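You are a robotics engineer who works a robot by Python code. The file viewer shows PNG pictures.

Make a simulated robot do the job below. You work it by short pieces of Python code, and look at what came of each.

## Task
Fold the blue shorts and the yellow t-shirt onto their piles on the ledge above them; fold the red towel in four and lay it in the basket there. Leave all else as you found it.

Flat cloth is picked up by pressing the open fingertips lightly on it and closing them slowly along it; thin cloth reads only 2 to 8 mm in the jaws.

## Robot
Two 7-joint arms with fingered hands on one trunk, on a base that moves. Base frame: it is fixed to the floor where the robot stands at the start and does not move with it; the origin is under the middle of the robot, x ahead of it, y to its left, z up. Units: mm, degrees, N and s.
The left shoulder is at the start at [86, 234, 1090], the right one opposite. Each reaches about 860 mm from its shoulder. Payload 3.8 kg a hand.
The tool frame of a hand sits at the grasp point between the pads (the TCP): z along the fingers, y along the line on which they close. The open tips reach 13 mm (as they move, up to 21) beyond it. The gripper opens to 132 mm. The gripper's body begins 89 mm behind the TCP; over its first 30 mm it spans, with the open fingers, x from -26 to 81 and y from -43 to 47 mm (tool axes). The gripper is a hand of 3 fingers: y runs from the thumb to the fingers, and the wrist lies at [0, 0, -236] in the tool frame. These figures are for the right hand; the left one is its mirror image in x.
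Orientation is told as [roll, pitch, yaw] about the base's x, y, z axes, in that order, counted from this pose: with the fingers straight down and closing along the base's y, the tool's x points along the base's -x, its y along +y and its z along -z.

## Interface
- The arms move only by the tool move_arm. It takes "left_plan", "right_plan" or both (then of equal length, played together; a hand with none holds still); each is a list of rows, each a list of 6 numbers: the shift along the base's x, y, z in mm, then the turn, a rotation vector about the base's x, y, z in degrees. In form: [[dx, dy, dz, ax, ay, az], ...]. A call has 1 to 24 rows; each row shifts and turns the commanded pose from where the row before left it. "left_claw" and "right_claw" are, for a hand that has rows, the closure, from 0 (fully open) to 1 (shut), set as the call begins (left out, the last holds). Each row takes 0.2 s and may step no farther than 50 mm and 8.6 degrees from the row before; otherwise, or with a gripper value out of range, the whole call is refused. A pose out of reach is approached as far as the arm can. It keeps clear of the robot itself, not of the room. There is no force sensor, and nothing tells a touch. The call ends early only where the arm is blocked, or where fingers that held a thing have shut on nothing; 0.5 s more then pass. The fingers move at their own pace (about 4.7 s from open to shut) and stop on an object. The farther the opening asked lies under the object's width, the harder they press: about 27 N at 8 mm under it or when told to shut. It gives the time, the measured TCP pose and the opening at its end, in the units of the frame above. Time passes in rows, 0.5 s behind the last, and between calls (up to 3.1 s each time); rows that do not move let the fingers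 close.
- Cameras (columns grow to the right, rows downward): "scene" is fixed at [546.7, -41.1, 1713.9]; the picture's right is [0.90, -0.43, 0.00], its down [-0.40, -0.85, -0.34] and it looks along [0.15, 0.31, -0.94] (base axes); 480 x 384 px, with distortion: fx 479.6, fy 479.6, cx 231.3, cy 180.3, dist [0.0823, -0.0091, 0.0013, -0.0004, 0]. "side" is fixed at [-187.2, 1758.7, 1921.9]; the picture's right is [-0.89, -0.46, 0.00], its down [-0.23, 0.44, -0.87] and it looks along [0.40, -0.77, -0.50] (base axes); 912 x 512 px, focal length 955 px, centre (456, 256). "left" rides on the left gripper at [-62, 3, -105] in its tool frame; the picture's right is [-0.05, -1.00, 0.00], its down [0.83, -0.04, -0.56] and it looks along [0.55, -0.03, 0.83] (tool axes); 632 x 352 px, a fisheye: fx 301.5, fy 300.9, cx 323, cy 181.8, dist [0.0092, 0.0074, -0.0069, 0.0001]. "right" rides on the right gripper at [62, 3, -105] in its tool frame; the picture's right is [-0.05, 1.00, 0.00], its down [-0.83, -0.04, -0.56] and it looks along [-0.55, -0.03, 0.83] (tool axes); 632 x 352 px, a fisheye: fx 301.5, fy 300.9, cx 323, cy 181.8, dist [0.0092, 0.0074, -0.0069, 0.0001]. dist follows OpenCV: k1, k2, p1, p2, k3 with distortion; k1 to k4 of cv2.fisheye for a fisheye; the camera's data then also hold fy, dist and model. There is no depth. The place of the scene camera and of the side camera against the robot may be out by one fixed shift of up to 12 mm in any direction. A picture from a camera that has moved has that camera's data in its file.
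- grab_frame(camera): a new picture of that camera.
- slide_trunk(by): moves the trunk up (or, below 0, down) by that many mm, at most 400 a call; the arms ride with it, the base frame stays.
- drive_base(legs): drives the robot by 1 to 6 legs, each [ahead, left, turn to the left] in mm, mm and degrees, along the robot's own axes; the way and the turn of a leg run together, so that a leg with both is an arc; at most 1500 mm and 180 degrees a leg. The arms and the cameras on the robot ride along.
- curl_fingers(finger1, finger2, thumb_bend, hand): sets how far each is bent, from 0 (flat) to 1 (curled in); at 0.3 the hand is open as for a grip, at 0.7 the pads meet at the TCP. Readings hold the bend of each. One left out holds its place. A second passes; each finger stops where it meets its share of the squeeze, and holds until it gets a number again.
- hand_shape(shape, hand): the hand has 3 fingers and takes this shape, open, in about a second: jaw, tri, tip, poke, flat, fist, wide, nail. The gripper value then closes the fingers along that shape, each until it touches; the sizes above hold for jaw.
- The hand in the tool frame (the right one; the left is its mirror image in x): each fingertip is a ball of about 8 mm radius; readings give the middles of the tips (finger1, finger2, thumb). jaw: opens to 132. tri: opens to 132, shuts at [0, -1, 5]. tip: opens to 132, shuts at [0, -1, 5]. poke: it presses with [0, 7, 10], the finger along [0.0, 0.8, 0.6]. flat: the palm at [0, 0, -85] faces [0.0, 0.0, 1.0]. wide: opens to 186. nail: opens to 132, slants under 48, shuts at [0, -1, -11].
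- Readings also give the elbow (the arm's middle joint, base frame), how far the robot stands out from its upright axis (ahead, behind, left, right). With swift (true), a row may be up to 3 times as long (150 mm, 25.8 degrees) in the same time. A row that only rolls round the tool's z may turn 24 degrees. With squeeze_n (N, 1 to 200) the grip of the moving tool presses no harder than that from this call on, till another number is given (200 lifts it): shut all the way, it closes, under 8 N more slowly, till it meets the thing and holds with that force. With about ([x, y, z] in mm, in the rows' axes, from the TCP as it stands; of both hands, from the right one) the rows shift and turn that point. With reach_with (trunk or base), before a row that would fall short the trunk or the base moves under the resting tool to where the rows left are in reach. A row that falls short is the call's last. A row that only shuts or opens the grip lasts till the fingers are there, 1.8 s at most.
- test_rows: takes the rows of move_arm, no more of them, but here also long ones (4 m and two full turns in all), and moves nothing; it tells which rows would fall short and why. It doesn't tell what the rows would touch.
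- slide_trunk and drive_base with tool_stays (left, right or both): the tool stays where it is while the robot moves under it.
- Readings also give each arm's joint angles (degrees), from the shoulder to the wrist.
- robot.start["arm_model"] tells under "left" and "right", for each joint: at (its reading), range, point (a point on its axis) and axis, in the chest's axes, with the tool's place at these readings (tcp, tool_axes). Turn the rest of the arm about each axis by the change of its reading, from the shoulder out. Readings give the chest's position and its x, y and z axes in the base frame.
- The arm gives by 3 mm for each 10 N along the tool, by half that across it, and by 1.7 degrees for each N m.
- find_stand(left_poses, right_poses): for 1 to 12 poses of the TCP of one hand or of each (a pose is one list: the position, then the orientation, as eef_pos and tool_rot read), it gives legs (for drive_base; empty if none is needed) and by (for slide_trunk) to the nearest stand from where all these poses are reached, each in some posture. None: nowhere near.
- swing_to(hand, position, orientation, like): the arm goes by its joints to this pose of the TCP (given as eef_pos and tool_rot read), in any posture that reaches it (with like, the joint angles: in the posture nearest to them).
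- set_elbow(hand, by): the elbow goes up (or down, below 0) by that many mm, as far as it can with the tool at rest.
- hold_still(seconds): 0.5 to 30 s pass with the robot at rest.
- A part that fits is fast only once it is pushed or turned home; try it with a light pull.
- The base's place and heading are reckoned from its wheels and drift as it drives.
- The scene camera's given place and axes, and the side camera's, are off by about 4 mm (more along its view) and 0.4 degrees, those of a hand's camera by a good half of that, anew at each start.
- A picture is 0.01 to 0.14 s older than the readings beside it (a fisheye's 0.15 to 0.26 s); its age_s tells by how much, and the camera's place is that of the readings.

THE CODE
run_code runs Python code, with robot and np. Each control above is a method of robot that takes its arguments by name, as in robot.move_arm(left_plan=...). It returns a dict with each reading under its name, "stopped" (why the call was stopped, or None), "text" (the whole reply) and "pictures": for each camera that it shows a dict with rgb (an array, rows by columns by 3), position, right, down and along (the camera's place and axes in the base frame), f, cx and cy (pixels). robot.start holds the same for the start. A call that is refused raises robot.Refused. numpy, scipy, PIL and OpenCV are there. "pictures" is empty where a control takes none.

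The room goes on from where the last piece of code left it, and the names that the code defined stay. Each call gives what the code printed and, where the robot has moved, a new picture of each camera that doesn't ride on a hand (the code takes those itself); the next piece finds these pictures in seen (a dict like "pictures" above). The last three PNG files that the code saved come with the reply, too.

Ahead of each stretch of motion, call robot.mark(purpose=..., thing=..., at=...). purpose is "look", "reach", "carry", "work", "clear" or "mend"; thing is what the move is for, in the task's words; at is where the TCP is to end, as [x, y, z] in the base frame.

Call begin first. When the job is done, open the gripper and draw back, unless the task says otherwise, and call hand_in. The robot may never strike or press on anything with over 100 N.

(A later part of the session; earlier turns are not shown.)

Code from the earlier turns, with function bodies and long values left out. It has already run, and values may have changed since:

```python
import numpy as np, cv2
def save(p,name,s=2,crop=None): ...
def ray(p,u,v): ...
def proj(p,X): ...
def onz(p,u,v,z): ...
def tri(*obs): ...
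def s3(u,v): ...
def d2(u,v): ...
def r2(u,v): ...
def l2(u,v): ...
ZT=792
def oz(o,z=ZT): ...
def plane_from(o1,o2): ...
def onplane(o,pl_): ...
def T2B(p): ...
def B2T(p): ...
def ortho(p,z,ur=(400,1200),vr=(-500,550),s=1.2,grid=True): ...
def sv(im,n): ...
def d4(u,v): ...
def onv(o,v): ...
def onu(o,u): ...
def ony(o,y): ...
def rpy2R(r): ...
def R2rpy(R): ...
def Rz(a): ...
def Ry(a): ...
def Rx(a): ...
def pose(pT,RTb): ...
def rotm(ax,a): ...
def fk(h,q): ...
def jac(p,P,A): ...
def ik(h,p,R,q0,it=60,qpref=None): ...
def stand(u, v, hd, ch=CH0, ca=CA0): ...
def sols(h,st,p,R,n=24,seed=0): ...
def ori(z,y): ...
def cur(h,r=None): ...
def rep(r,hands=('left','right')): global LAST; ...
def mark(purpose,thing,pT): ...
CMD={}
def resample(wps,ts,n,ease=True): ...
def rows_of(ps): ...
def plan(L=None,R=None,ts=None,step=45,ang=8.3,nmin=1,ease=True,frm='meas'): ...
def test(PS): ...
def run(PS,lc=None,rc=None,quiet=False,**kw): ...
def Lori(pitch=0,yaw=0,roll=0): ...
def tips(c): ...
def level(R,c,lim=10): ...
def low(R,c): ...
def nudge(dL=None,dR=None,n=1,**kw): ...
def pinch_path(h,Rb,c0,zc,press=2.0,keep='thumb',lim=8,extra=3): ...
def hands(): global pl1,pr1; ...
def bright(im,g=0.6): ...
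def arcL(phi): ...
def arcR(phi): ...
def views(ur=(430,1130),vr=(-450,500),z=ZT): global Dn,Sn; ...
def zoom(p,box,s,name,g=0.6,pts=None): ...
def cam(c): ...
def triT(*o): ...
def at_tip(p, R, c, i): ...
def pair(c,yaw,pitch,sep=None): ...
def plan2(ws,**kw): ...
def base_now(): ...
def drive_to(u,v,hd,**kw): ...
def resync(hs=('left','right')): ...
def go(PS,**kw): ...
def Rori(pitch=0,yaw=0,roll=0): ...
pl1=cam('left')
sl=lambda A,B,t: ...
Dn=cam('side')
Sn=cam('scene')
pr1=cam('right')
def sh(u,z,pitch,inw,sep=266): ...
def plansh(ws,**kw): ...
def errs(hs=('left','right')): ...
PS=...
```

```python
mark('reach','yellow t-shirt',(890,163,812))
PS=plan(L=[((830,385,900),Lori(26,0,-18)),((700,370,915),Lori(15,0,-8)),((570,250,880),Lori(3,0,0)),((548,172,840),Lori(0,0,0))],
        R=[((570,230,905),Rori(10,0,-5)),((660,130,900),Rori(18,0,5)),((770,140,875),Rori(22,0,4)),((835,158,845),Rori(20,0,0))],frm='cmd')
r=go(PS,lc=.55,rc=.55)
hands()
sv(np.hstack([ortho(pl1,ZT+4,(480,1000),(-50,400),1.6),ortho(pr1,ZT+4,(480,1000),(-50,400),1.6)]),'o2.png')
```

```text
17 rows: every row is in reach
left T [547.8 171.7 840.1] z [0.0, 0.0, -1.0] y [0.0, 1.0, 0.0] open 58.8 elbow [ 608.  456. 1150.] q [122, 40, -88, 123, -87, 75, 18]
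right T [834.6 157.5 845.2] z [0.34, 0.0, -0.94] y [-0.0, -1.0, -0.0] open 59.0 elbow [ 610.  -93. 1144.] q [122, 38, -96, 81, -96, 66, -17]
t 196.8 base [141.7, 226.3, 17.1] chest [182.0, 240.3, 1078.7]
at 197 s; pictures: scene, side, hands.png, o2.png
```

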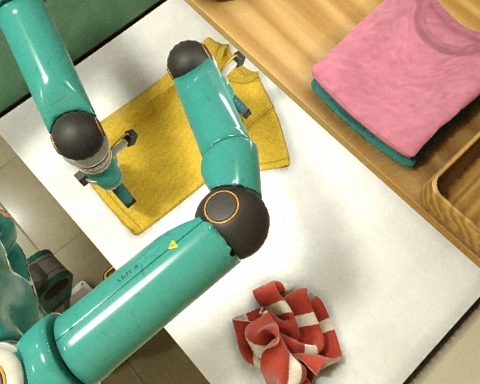

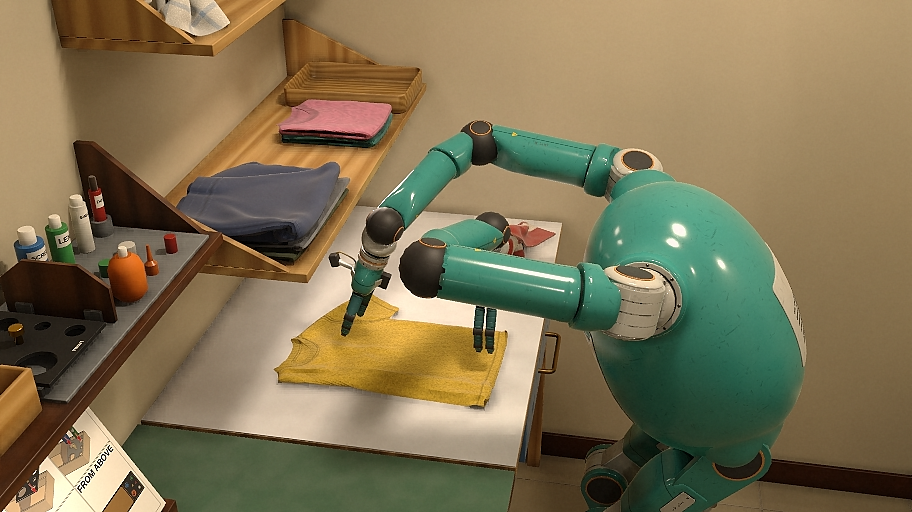

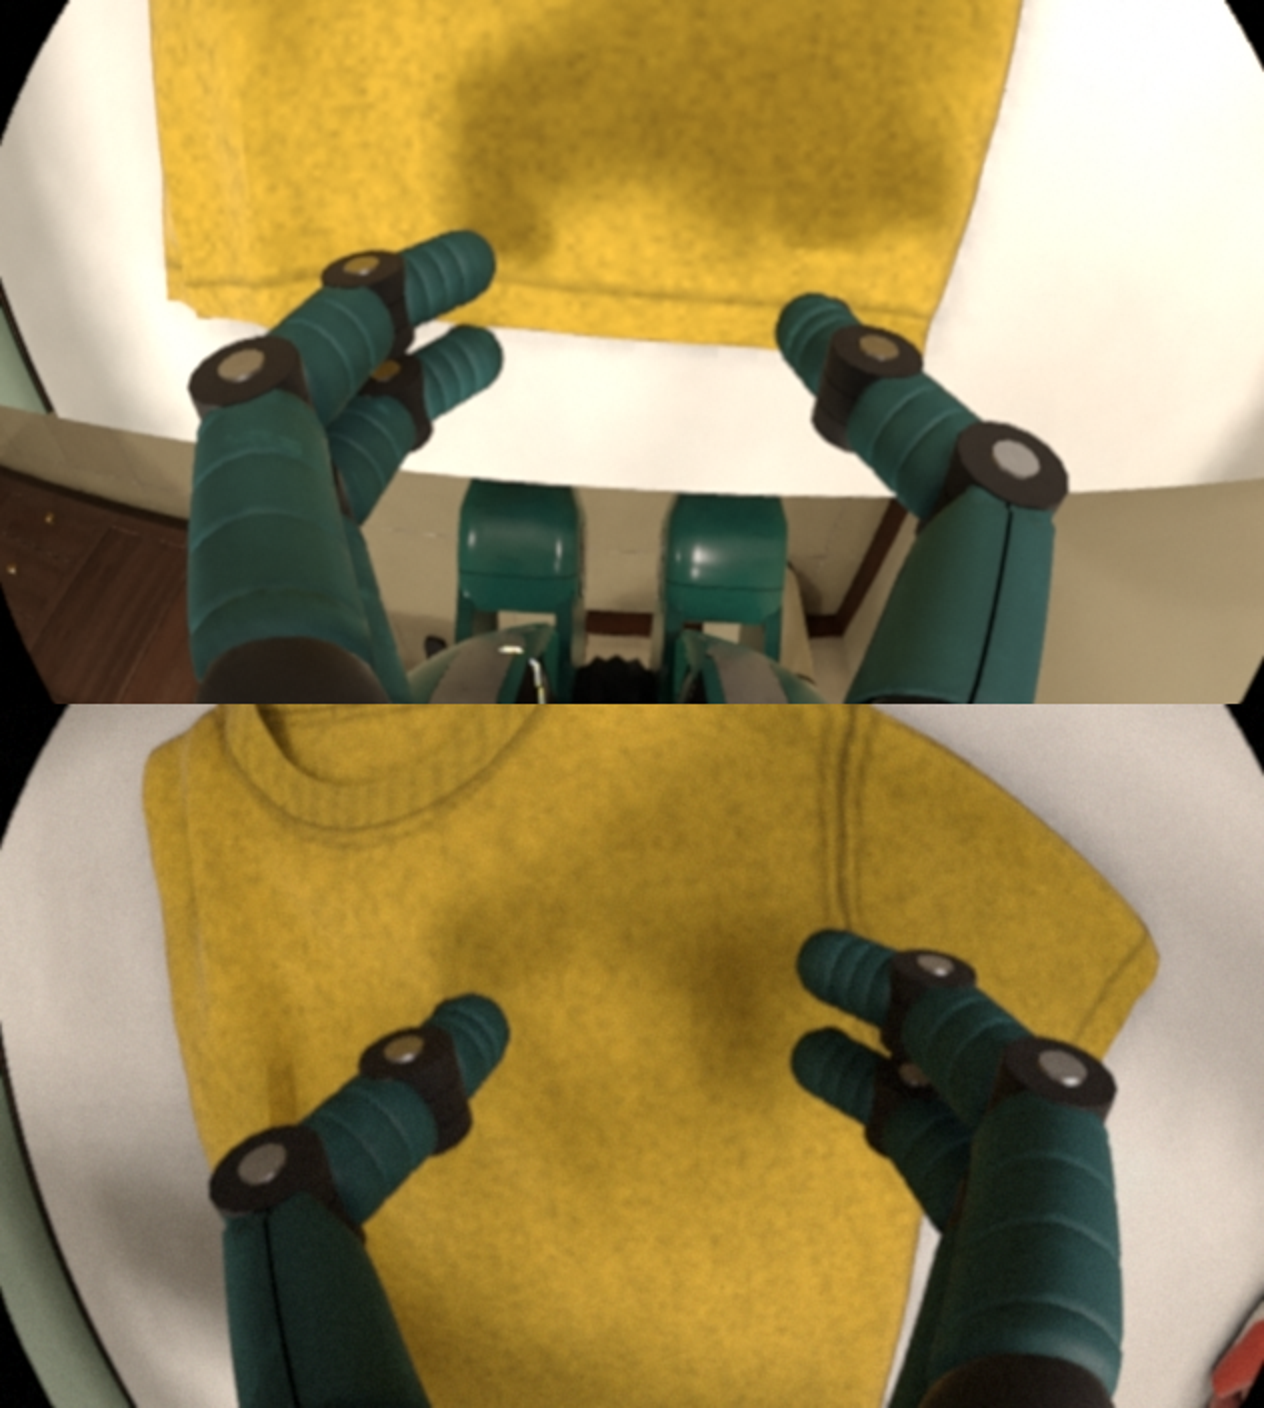

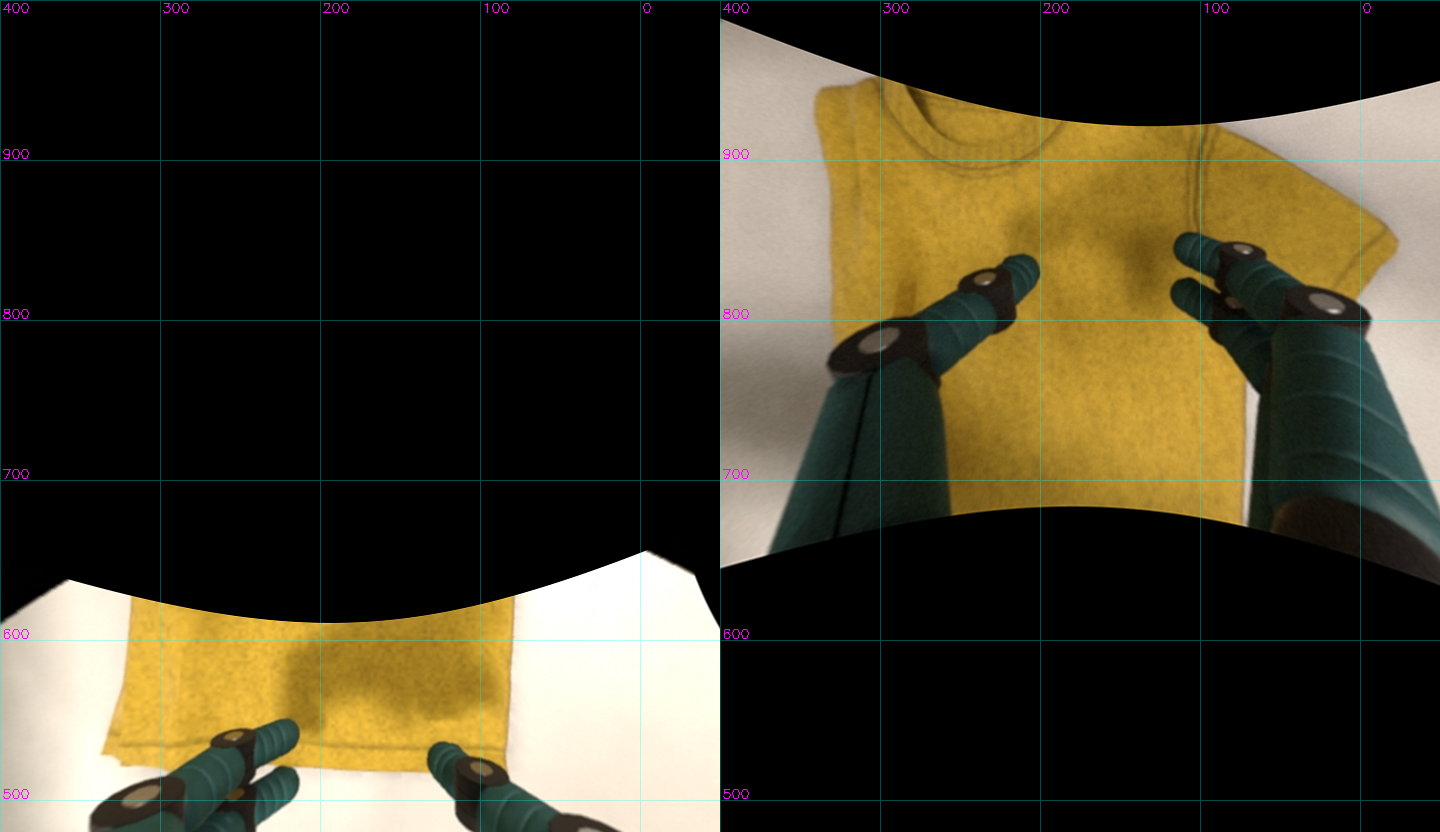

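```python
c0=.55
RbR=Rori(9); RbL=Lori(0)
RR=level(RbR,c0,8); RL=level(RbL,c0,8)
zR=797; zL=791
PS=plan(L=[((547,169,822),RL),((547,167,zL+low(RL,c0)),RL)],R=[((885,161,826),sl(CMD['right'][1],RR,.8)),((894,161,zR+low(RR,c0)),RR)],frm='cmd',step=18)
go(PS); errs()
```

```text
5 rows: every row is in reach
left T [546.3 167.2 804. ] z [-0.0, 0.01, -1.0] y [0.0, 1.0, 0.01] open 58.8 elbow [ 613.  444. 1126.] q [119, 37, -91, 121, -92, 74, 19]
right T [893.6 160.7 810.8] z [0.16, -0.04, -0.99] y [0.0, -1.0, 0.04] open 59.0 elbow [ 609.    8. 1085.] q [117, 18, -91, 33, -84, 75, -50]
t 198.3 base [141.6, 226.3, 17.1] chest [181.7, 240.3, 1078.7]
left err [-0.7  0.2  0.4] underside 790.8 [[-12.1, 37.6, 5.6], [12.1, 36.5, 5.1], [0.1, -37.8, 4.3]] 58.8
right err [-0.4 -0.3  0.3] underside 797.3 [[11.3, 37.1, 5.1], [-12.1, 37.3, 5.1], [1.2, -38.3, 3.3]] 59.0
at 198 s; pictures: scene, side
```

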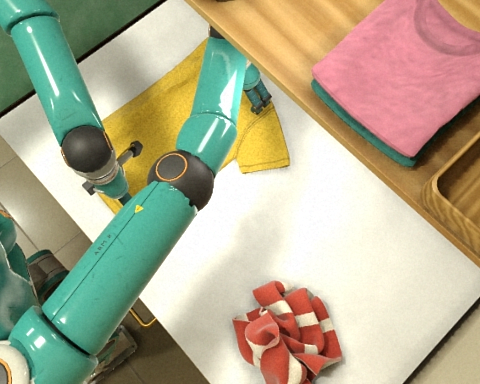

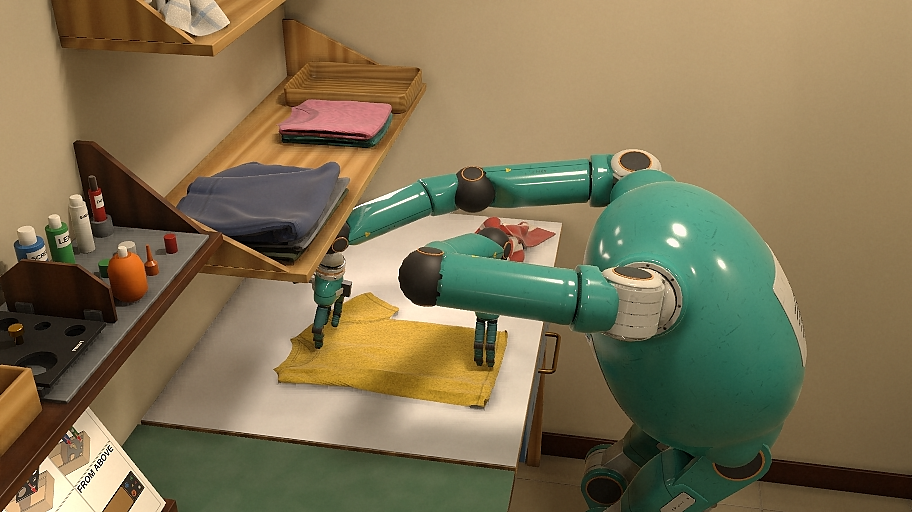

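```python
def pinch_path2(h,Rb0,Rb1,c0,zc,press=2.0,keep='thumb',w=1.0,lim=8,extra=3):
    p0,R_0=CMD[h]; n=int(np.ceil((1-c0)*4.7/.2)); ps=[(p0,R_0)]
    def anchor(R,c):
        t=tips(c)@R.T
        return w*{'thumb':t[2],'fingers':(t[0]+t[1])/2,'mid':np.zeros(3)}[keep]
    a0=p0+anchor(R_0,c0)
    for i in range(1,n+1+extra):
        c=min(1,c0+i*.2/4.7); R=level(sl(Rb0,Rb1,min(1,i/n)),c,lim); p=a0-anchor(R,c); p[2]=zc+low(R,c)-press; ps.append((p,R))
    return ps
for pit,lim,w in((9,8,1),(13,8,1),(12,5,1),(12,5,.7)):
    ps=pinch_path2('right',RbR,Rori(pit),c0,795,keep='thumb',w=w,lim=lim)
    print(pit,lim,w,ps[-1][0].round(0),(tips(1)@ps[-1][1].T+ps[-1][0]).round(1).tolist()); test({'right':ps})
```

```text
9 8 1 [894. 191. 807.] [[906.9, 182.5, 804.8], [882.8, 181.9, 801.0], [894.6, 199.6, 801.6]]
14 rows: every row is in reach
13 8 1 [894. 191. 808.] [[906.8, 182.6, 806.4], [883.0, 181.8, 801.0], [894.6, 199.6, 802.5]]
14 rows: every row is in reach
12 5 1 [894. 191. 808.] [[906.8, 182.4, 806.1], [882.9, 182.0, 801.0], [894.6, 199.6, 803.2]]
14 rows: every row is in reach
12 5 0.7 [894. 182. 808.] [[906.9, 173.4, 806.1], [883.0, 173.0, 801.0], [894.7, 190.6, 803.2]]
14 rows: every row is in reach
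at 198 s; pictures: scene, side
```

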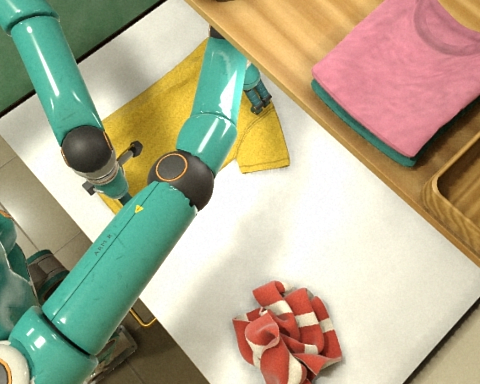

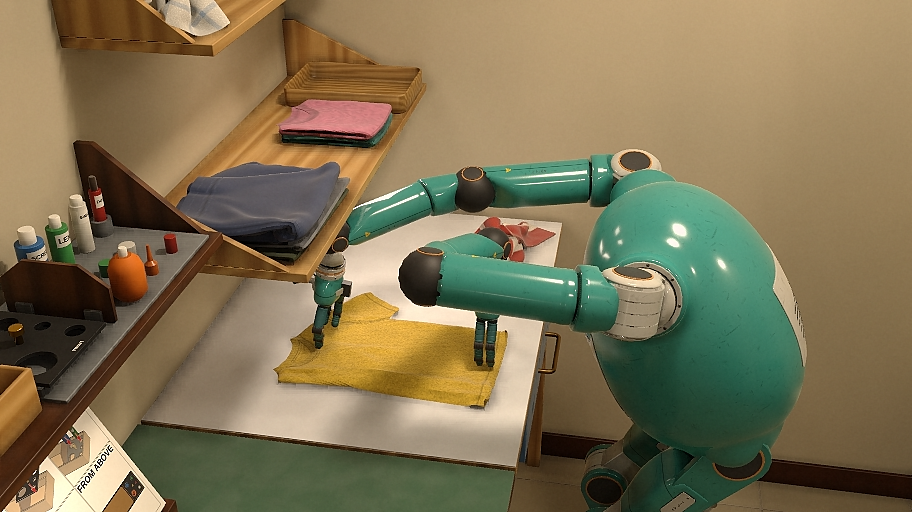

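```python
nudge(dL=(0,0,-3),dR=(0,0,-3)); errs()
```

```text
left cmd [547.  167.  800.6] err [-0.4 -0.2  2.5] rot [-0.5  0.  -0.2] [[-11.8, 37.3, 4.8], [11.5, 37.9, 5.2], [0.1, -37.8, 4.3]] 59.0
right cmd [894.  161.  807.5] err [-0.5 -0.1  2.9] rot [ 0.2 -0.1 -0. ] [[11.3, 37.1, 5.1], [-12.6, 38.3, 4.6], [1.2, -38.3, 3.3]] 59.0
left err [-0.4 -0.2  2.5] underside 790.2 [[-11.8, 37.3, 4.8], [11.5, 37.9, 5.2], [0.1, -37.8, 4.3]] 59.0
right err [-0.5 -0.1  2.9] underside 797.3 [[11.3, 37.1, 5.1], [-12.6, 38.3, 4.6], [1.2, -38.3, 3.3]] 59.0
at 199 s; pictures: scene, side
```

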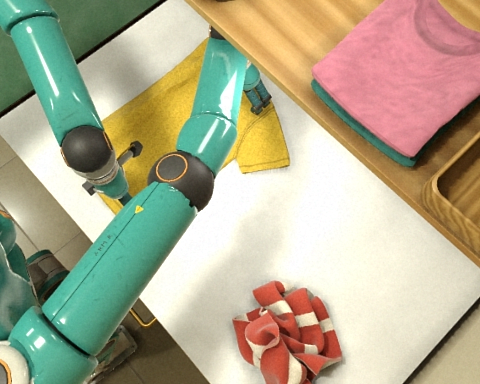

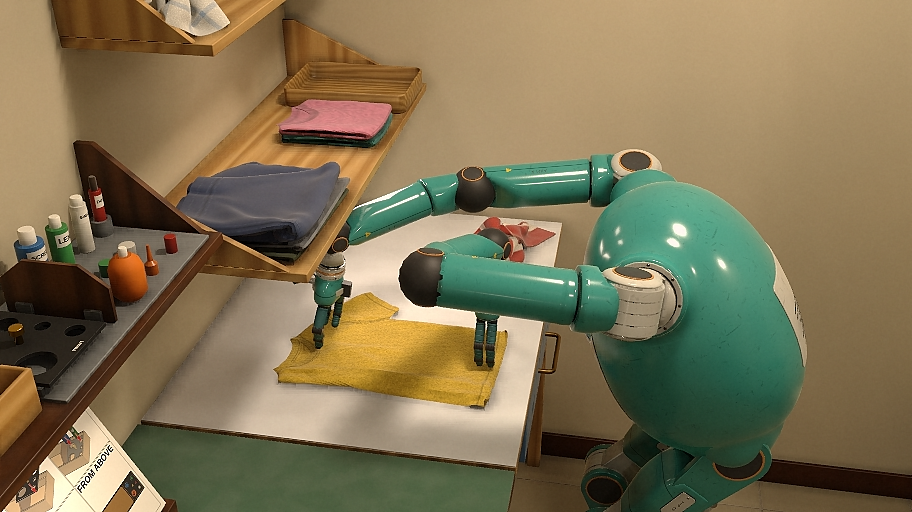

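```python
mark('work','yellow t-shirt',(891,298,930))
psR=pinch_path2('right',RbR,Rori(11),c0,797.3,press=2.2,keep='thumb',w=.92,lim=7)
psL=pinch_path2('left',RbL,RbL,c0,790.3,press=2.2,keep='fingers',w=.92,lim=7)
r=run({'left':psL,'right':psR},lc=1,rc=1); errs(); hands()
```

```text
left T [547.  193.7 803.6] z [0.0, 0.06, -1.0] y [0.0, 1.0, 0.06] open 1.6 elbow [ 611.  457. 1130.] q [119, 40, -92, 123, -92, 76, 18]
right T [892.6 187.5 812.2] z [0.19, -0.12, -0.97] y [0.0, -0.99, 0.12] open 0.0 elbow [ 587.   74. 1071.] q [118, 6, -93, 16, -86, 78, -54]
t 202.4 base [141.6, 226.3, 17.1] chest [181.5, 240.1, 1077.9]
left err [ 0.  -0.4  2.9] underside 789.4 [[-11.4, 4.5, 6.5], [12.1, 4.6, 4.8], [-0.2, -13.1, 3.4]] 1.6
right err [-1.3 -1.1  2.7] underside 796.9 [[11.5, 6.5, 6.7], [-12.2, 8.8, 6.2], [-0.3, -11.0, 5.1]] 0.0
at 202 s; pictures: scene, side, hands.png
```

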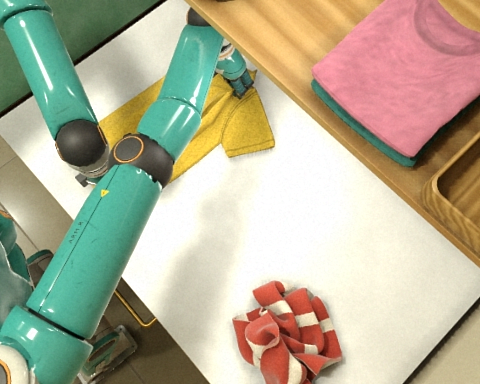

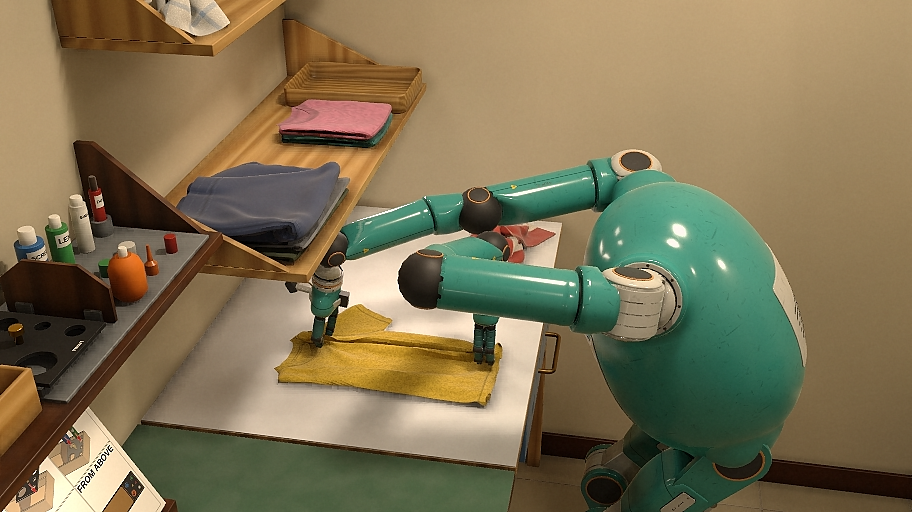

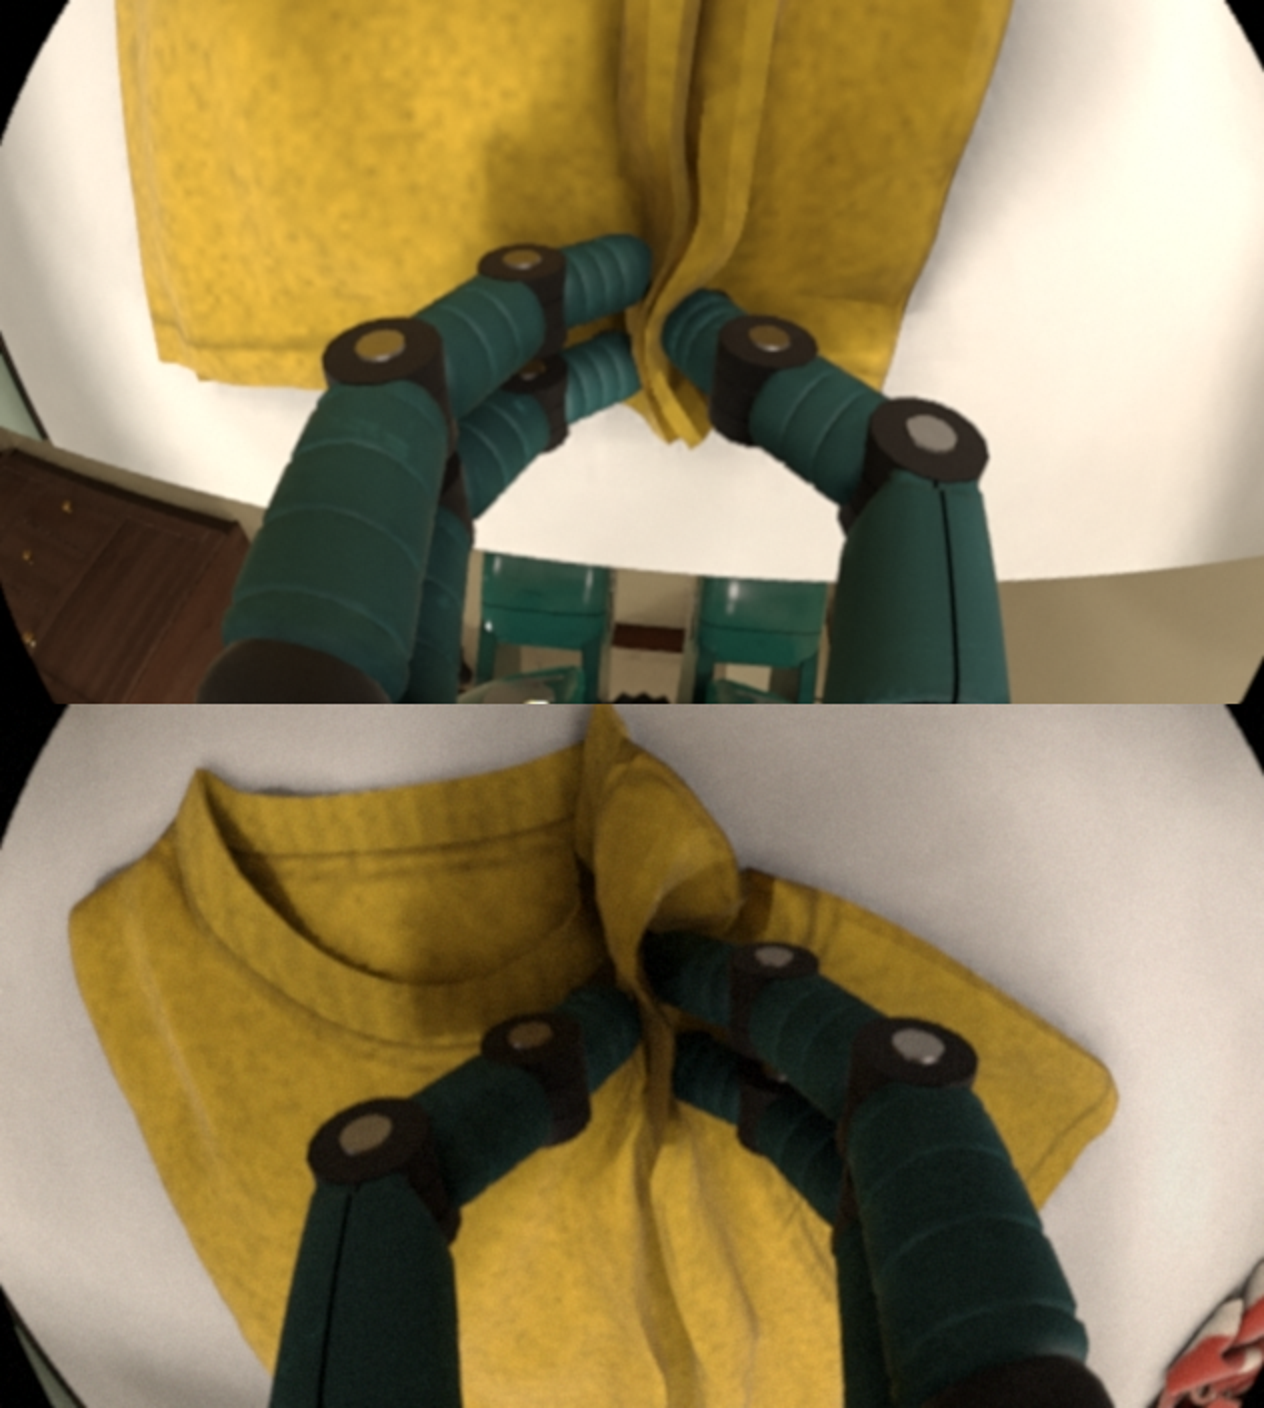

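```python
PS=plan(L=[((547,203,826),Lori(0,0,5)),((548,235,860),Lori(0,0,13)),((549,274,892),Lori(0,0,22))],
        R=[((893,201,836),Rori(19,0,0)),((892,243,882),Rori(32,0,15)),((891,298,928),Rori(42,0,30))],frm='cmd',step=20)
go(PS); views(); hands()
zoom(Dn,(260,220,520,420),4.5,'z1.png',g=.8)
```

```text
11 rows: every row is in reach
left T [549.  274.6 891.1] z [-0.0, 0.37, -0.93] y [0.0, 0.93, 0.37] open 1.6 elbow [ 594.  469. 1197.] q [130, 45, -91, 125, -74, 93, 14]
right T [890.1 298.3 927.8] z [0.67, 0.37, -0.64] y [-0.0, -0.86, -0.5] open 0.0 elbow [ 612.  -55. 1145.] q [124, 32, -93, 79, -124, 45, 18]
t 205.1 base [141.6, 226.3, 17.1] chest [181.7, 240.3, 1079.0]
at 205 s; pictures: scene, side, o1.png, hands.png, z1.png
```

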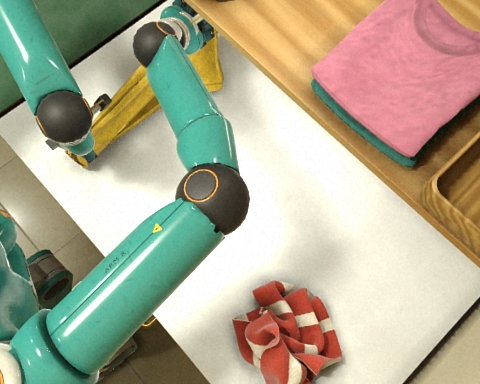

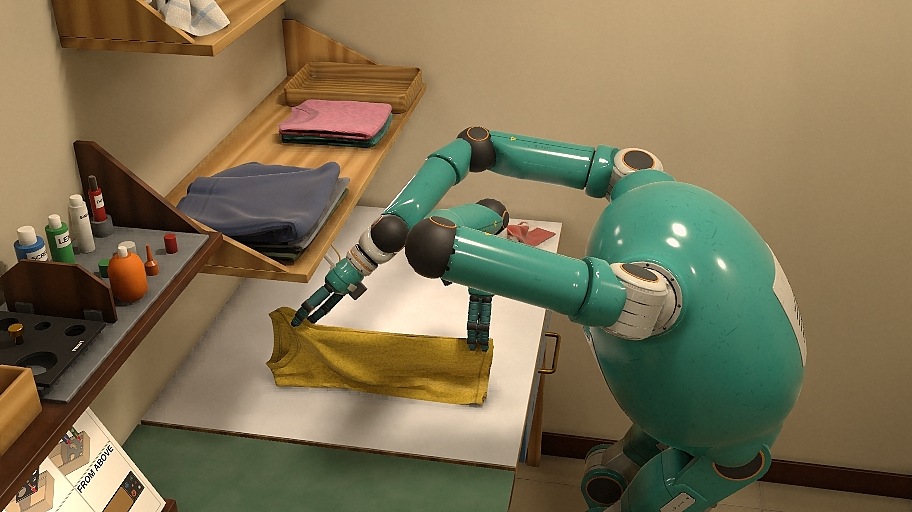

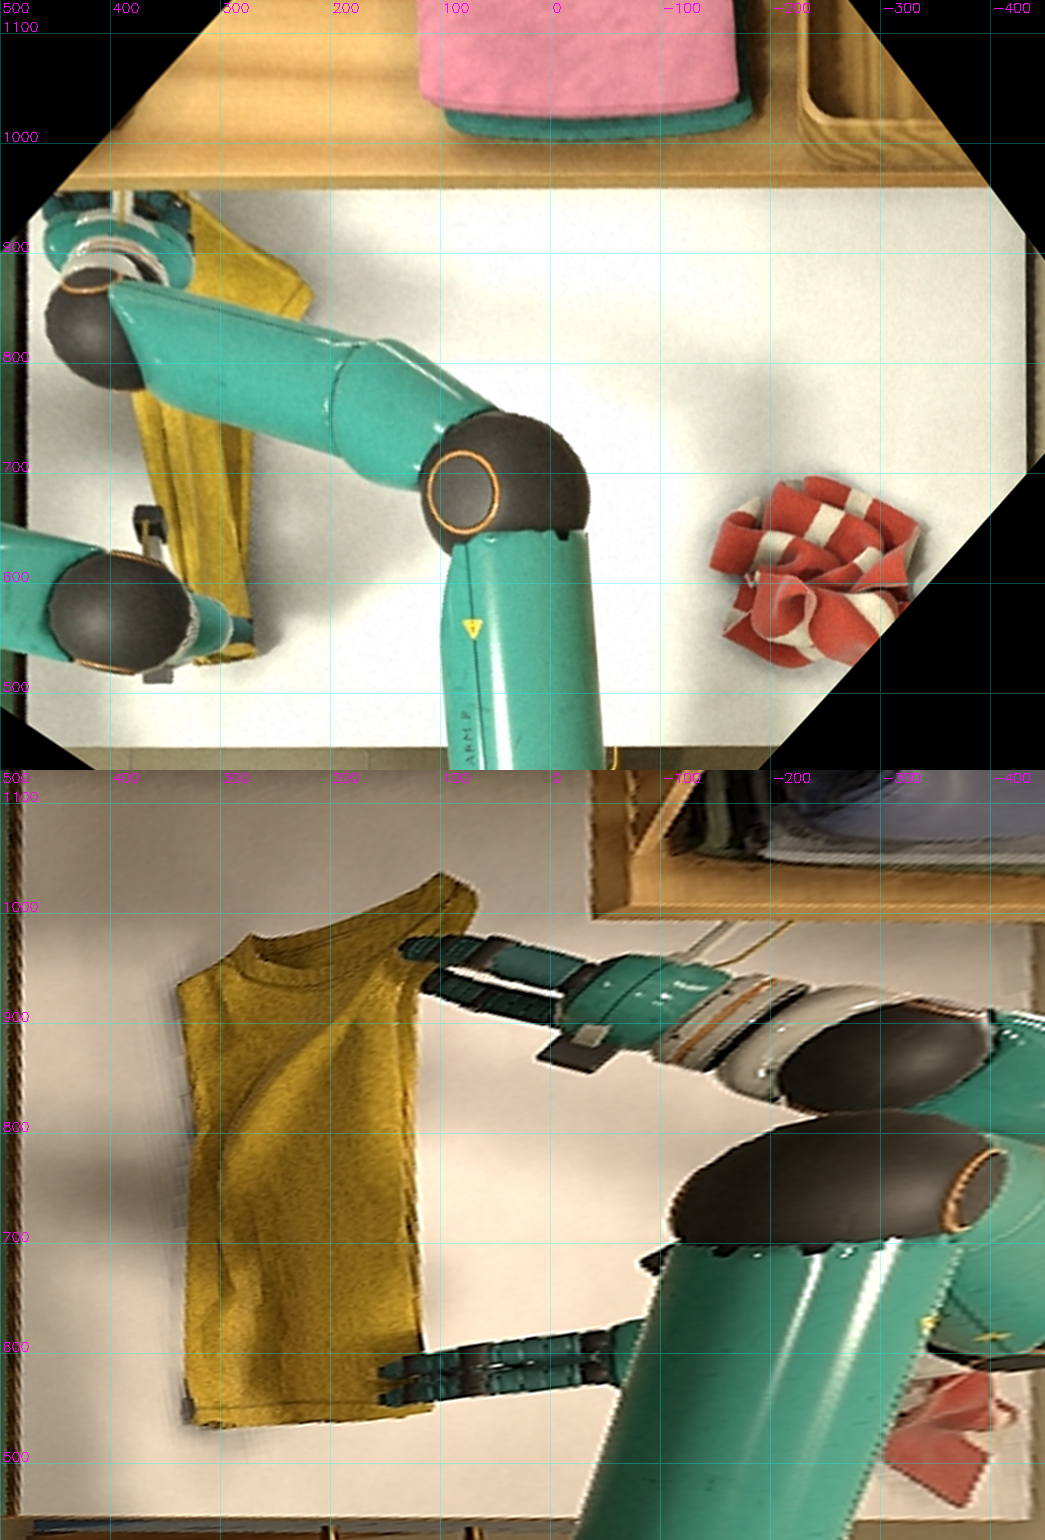

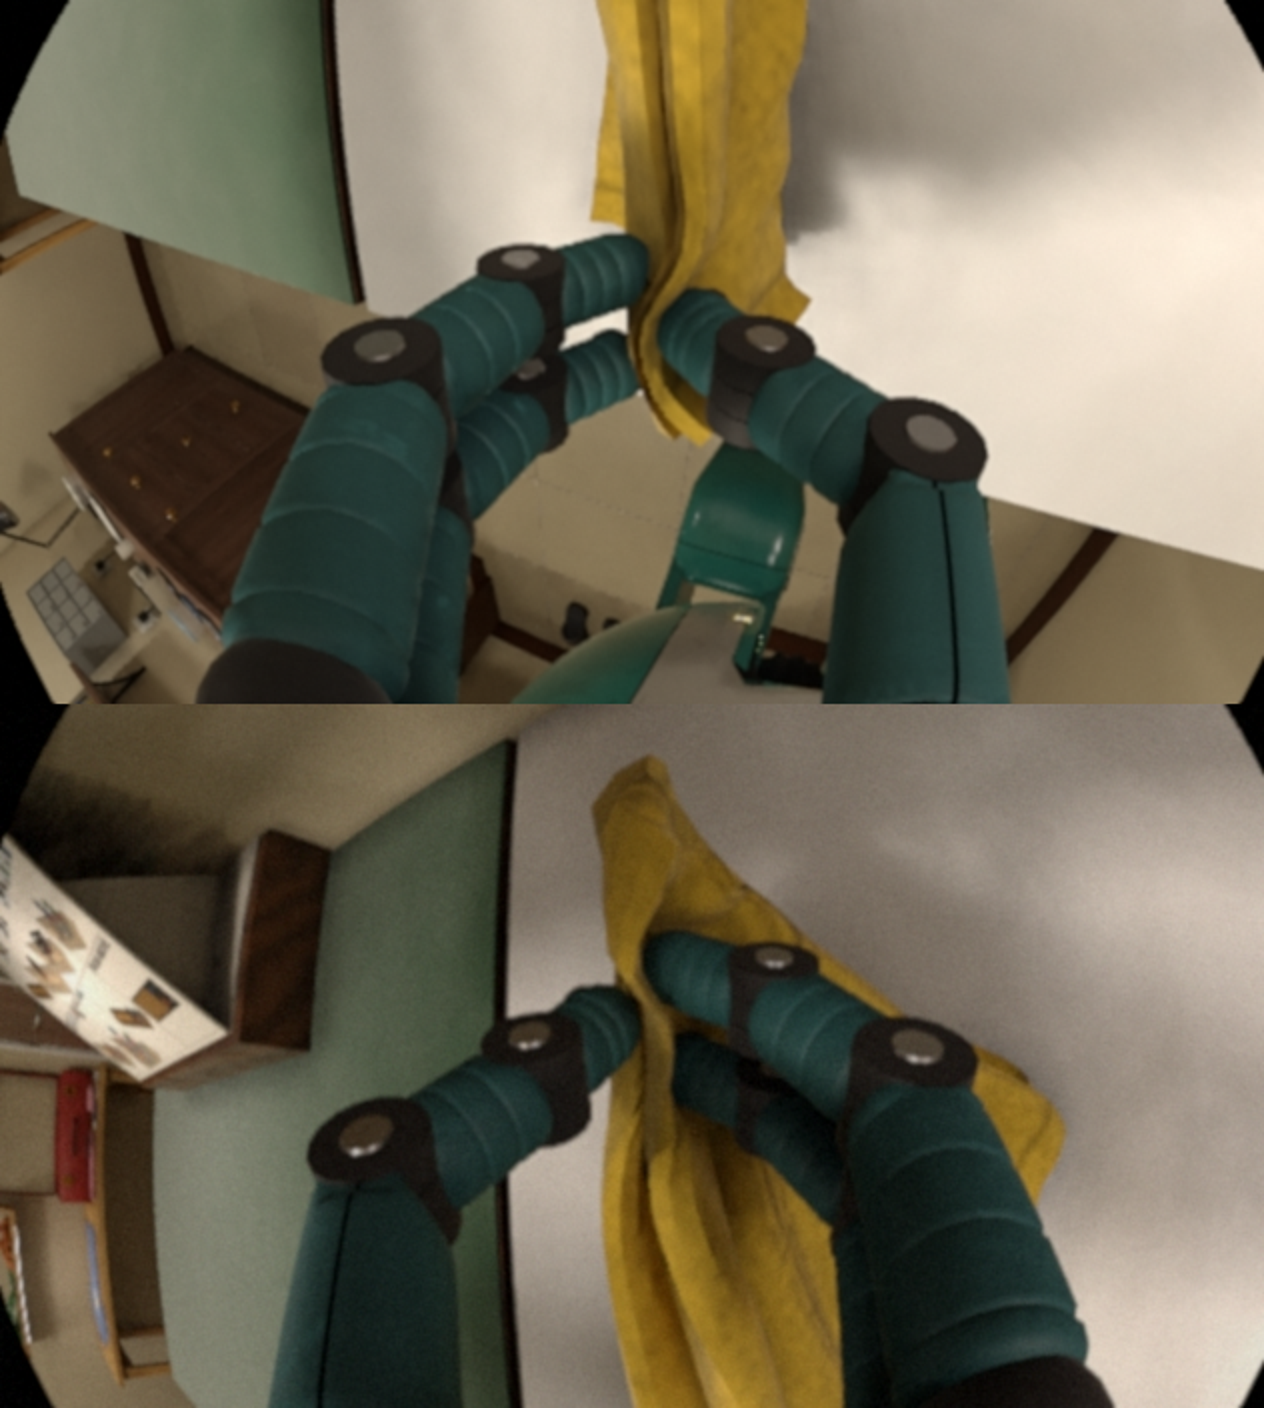

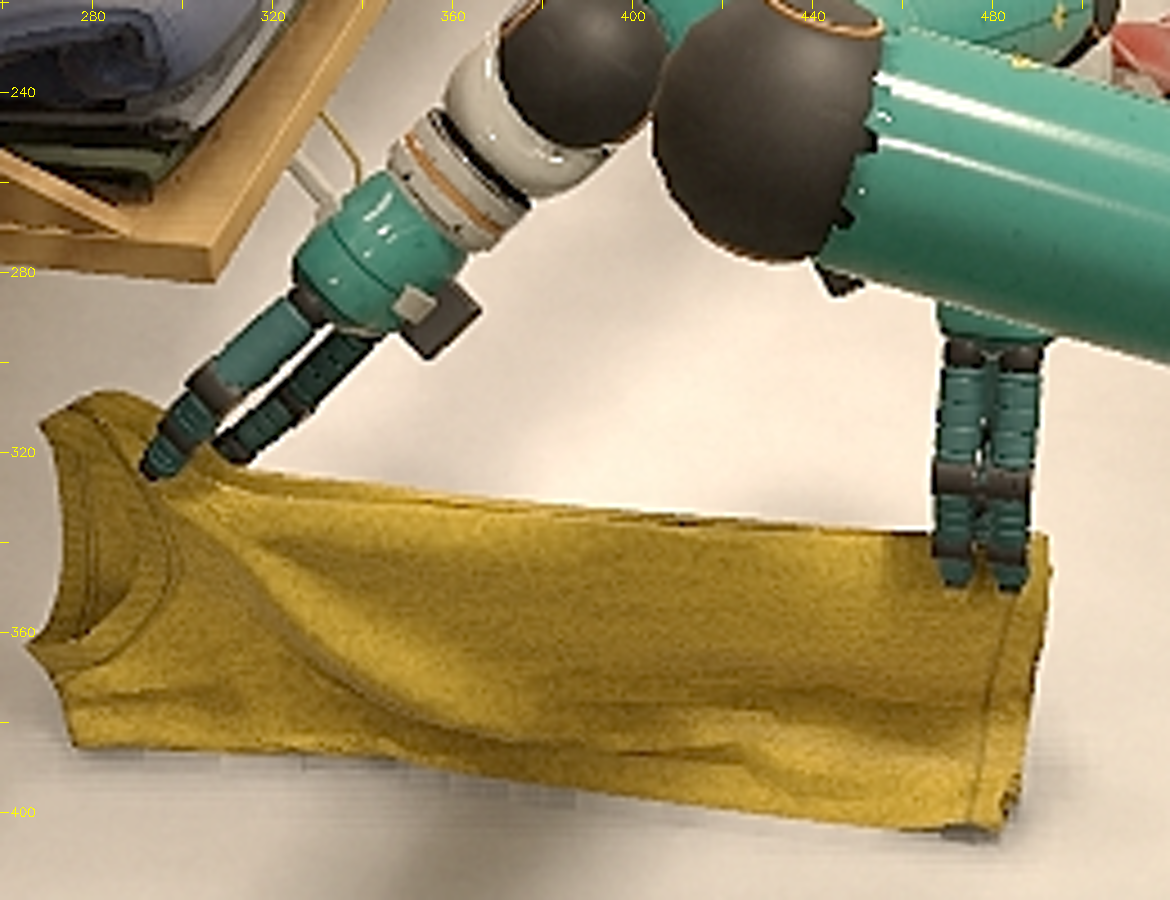

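```python
zoom(Sn,(130,10,250,130),8,'z1.png',g=.8)
zoom(pr1,(380,100,600,352),4,'z2.png',g=.7)
q=proj(Sn,T2B(np.array([860,217,792.]))); print(q)
print(triT((Sn,*q),(pr1,532,213)))
```

```text
[219.38  88.94]
(array([861., 210., 802.]), [5.2, 5.2])
at 205 s; pictures: z1.png, z2.png
```

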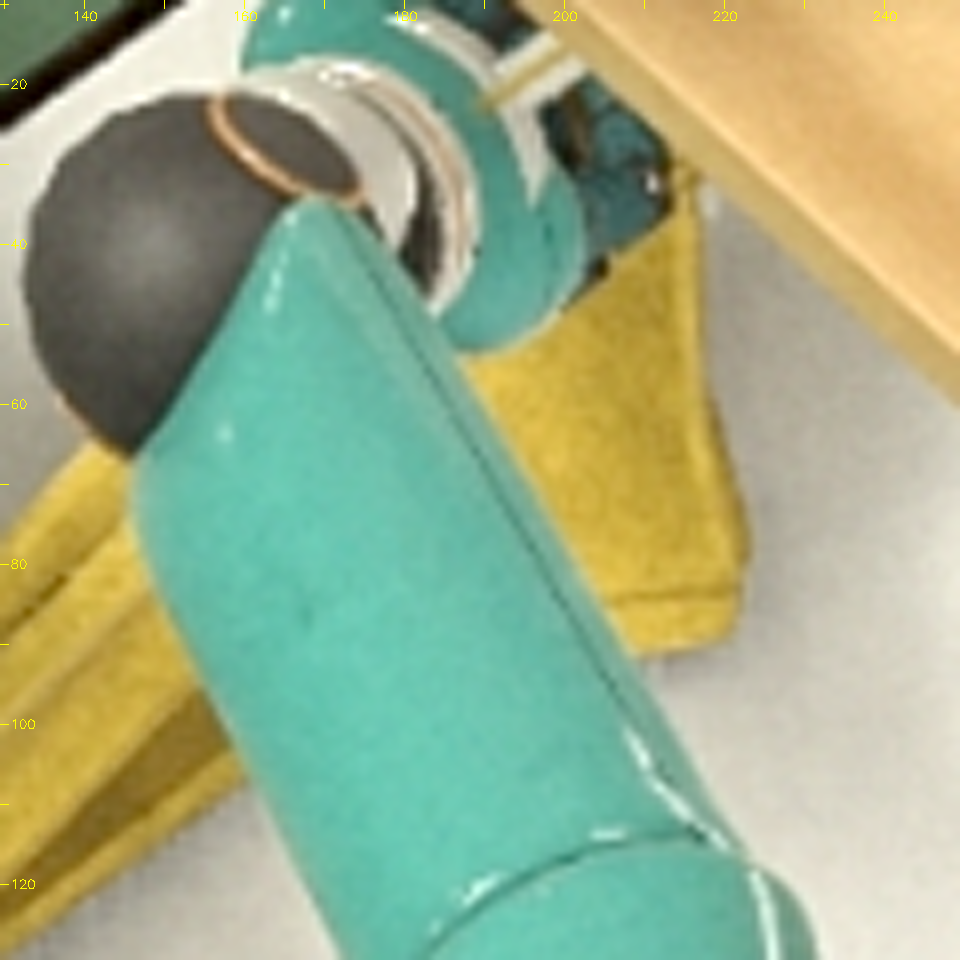

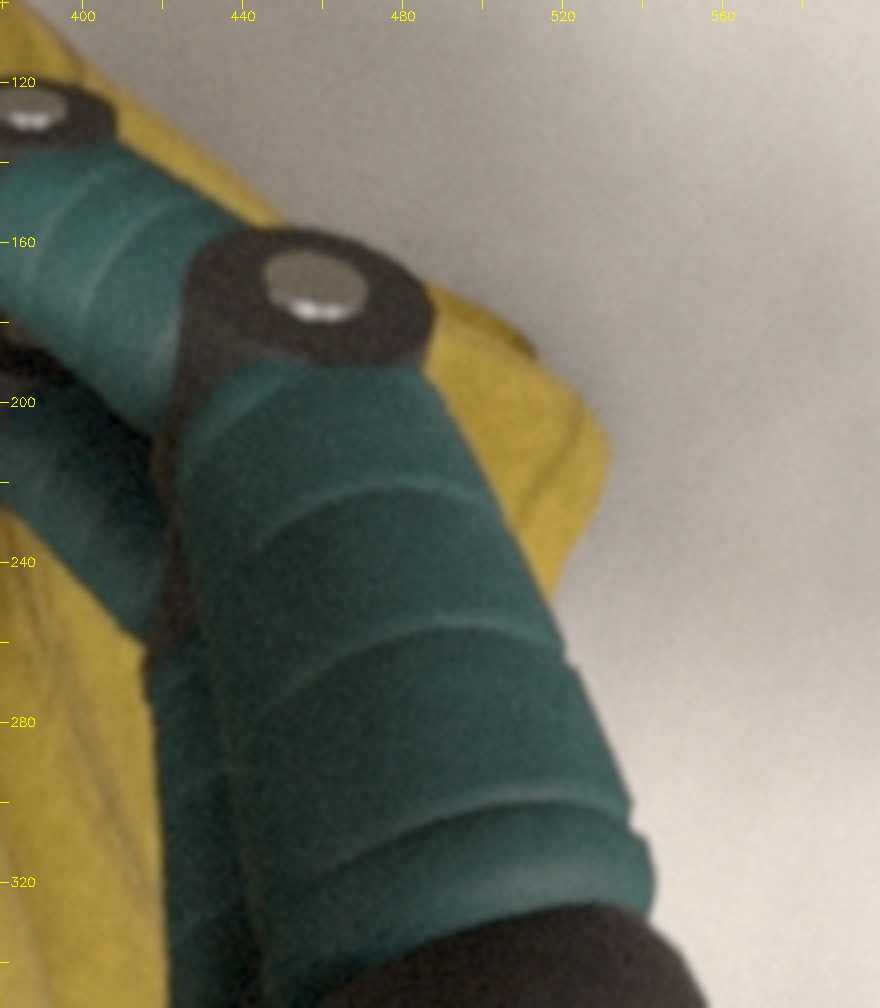

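```python
PS=plan(L=[((549,280,900),Lori(0,0,24))],R=[((889,303,950),Rori(49,0,36))],frm='cmd',step=10)
go(PS); views(); hands()
zoom(Dn,(260,220,520,420),4.5,'z1.png',g=.8)
```

```text
3 rows: every row is in reach
left T [548.9 280.2 899.6] z [-0.0, 0.41, -0.91] y [0.0, 0.91, 0.41] open 1.6 elbow [ 593.  468. 1202.] q [131, 45, -91, 124, -73, 95, 14]
right T [888.1 303.  949.9] z [0.75, 0.38, -0.53] y [-0.0, -0.81, -0.59] open 0.0 elbow [ 612.  -63. 1143.] q [123, 33, -92, 85, -138, 48, 33]
t 206.5 base [141.7, 226.3, 17.1] chest [181.7, 240.2, 1079.2]
at 207 s; pictures: scene, side, o1.png, hands.png, z1.png
```

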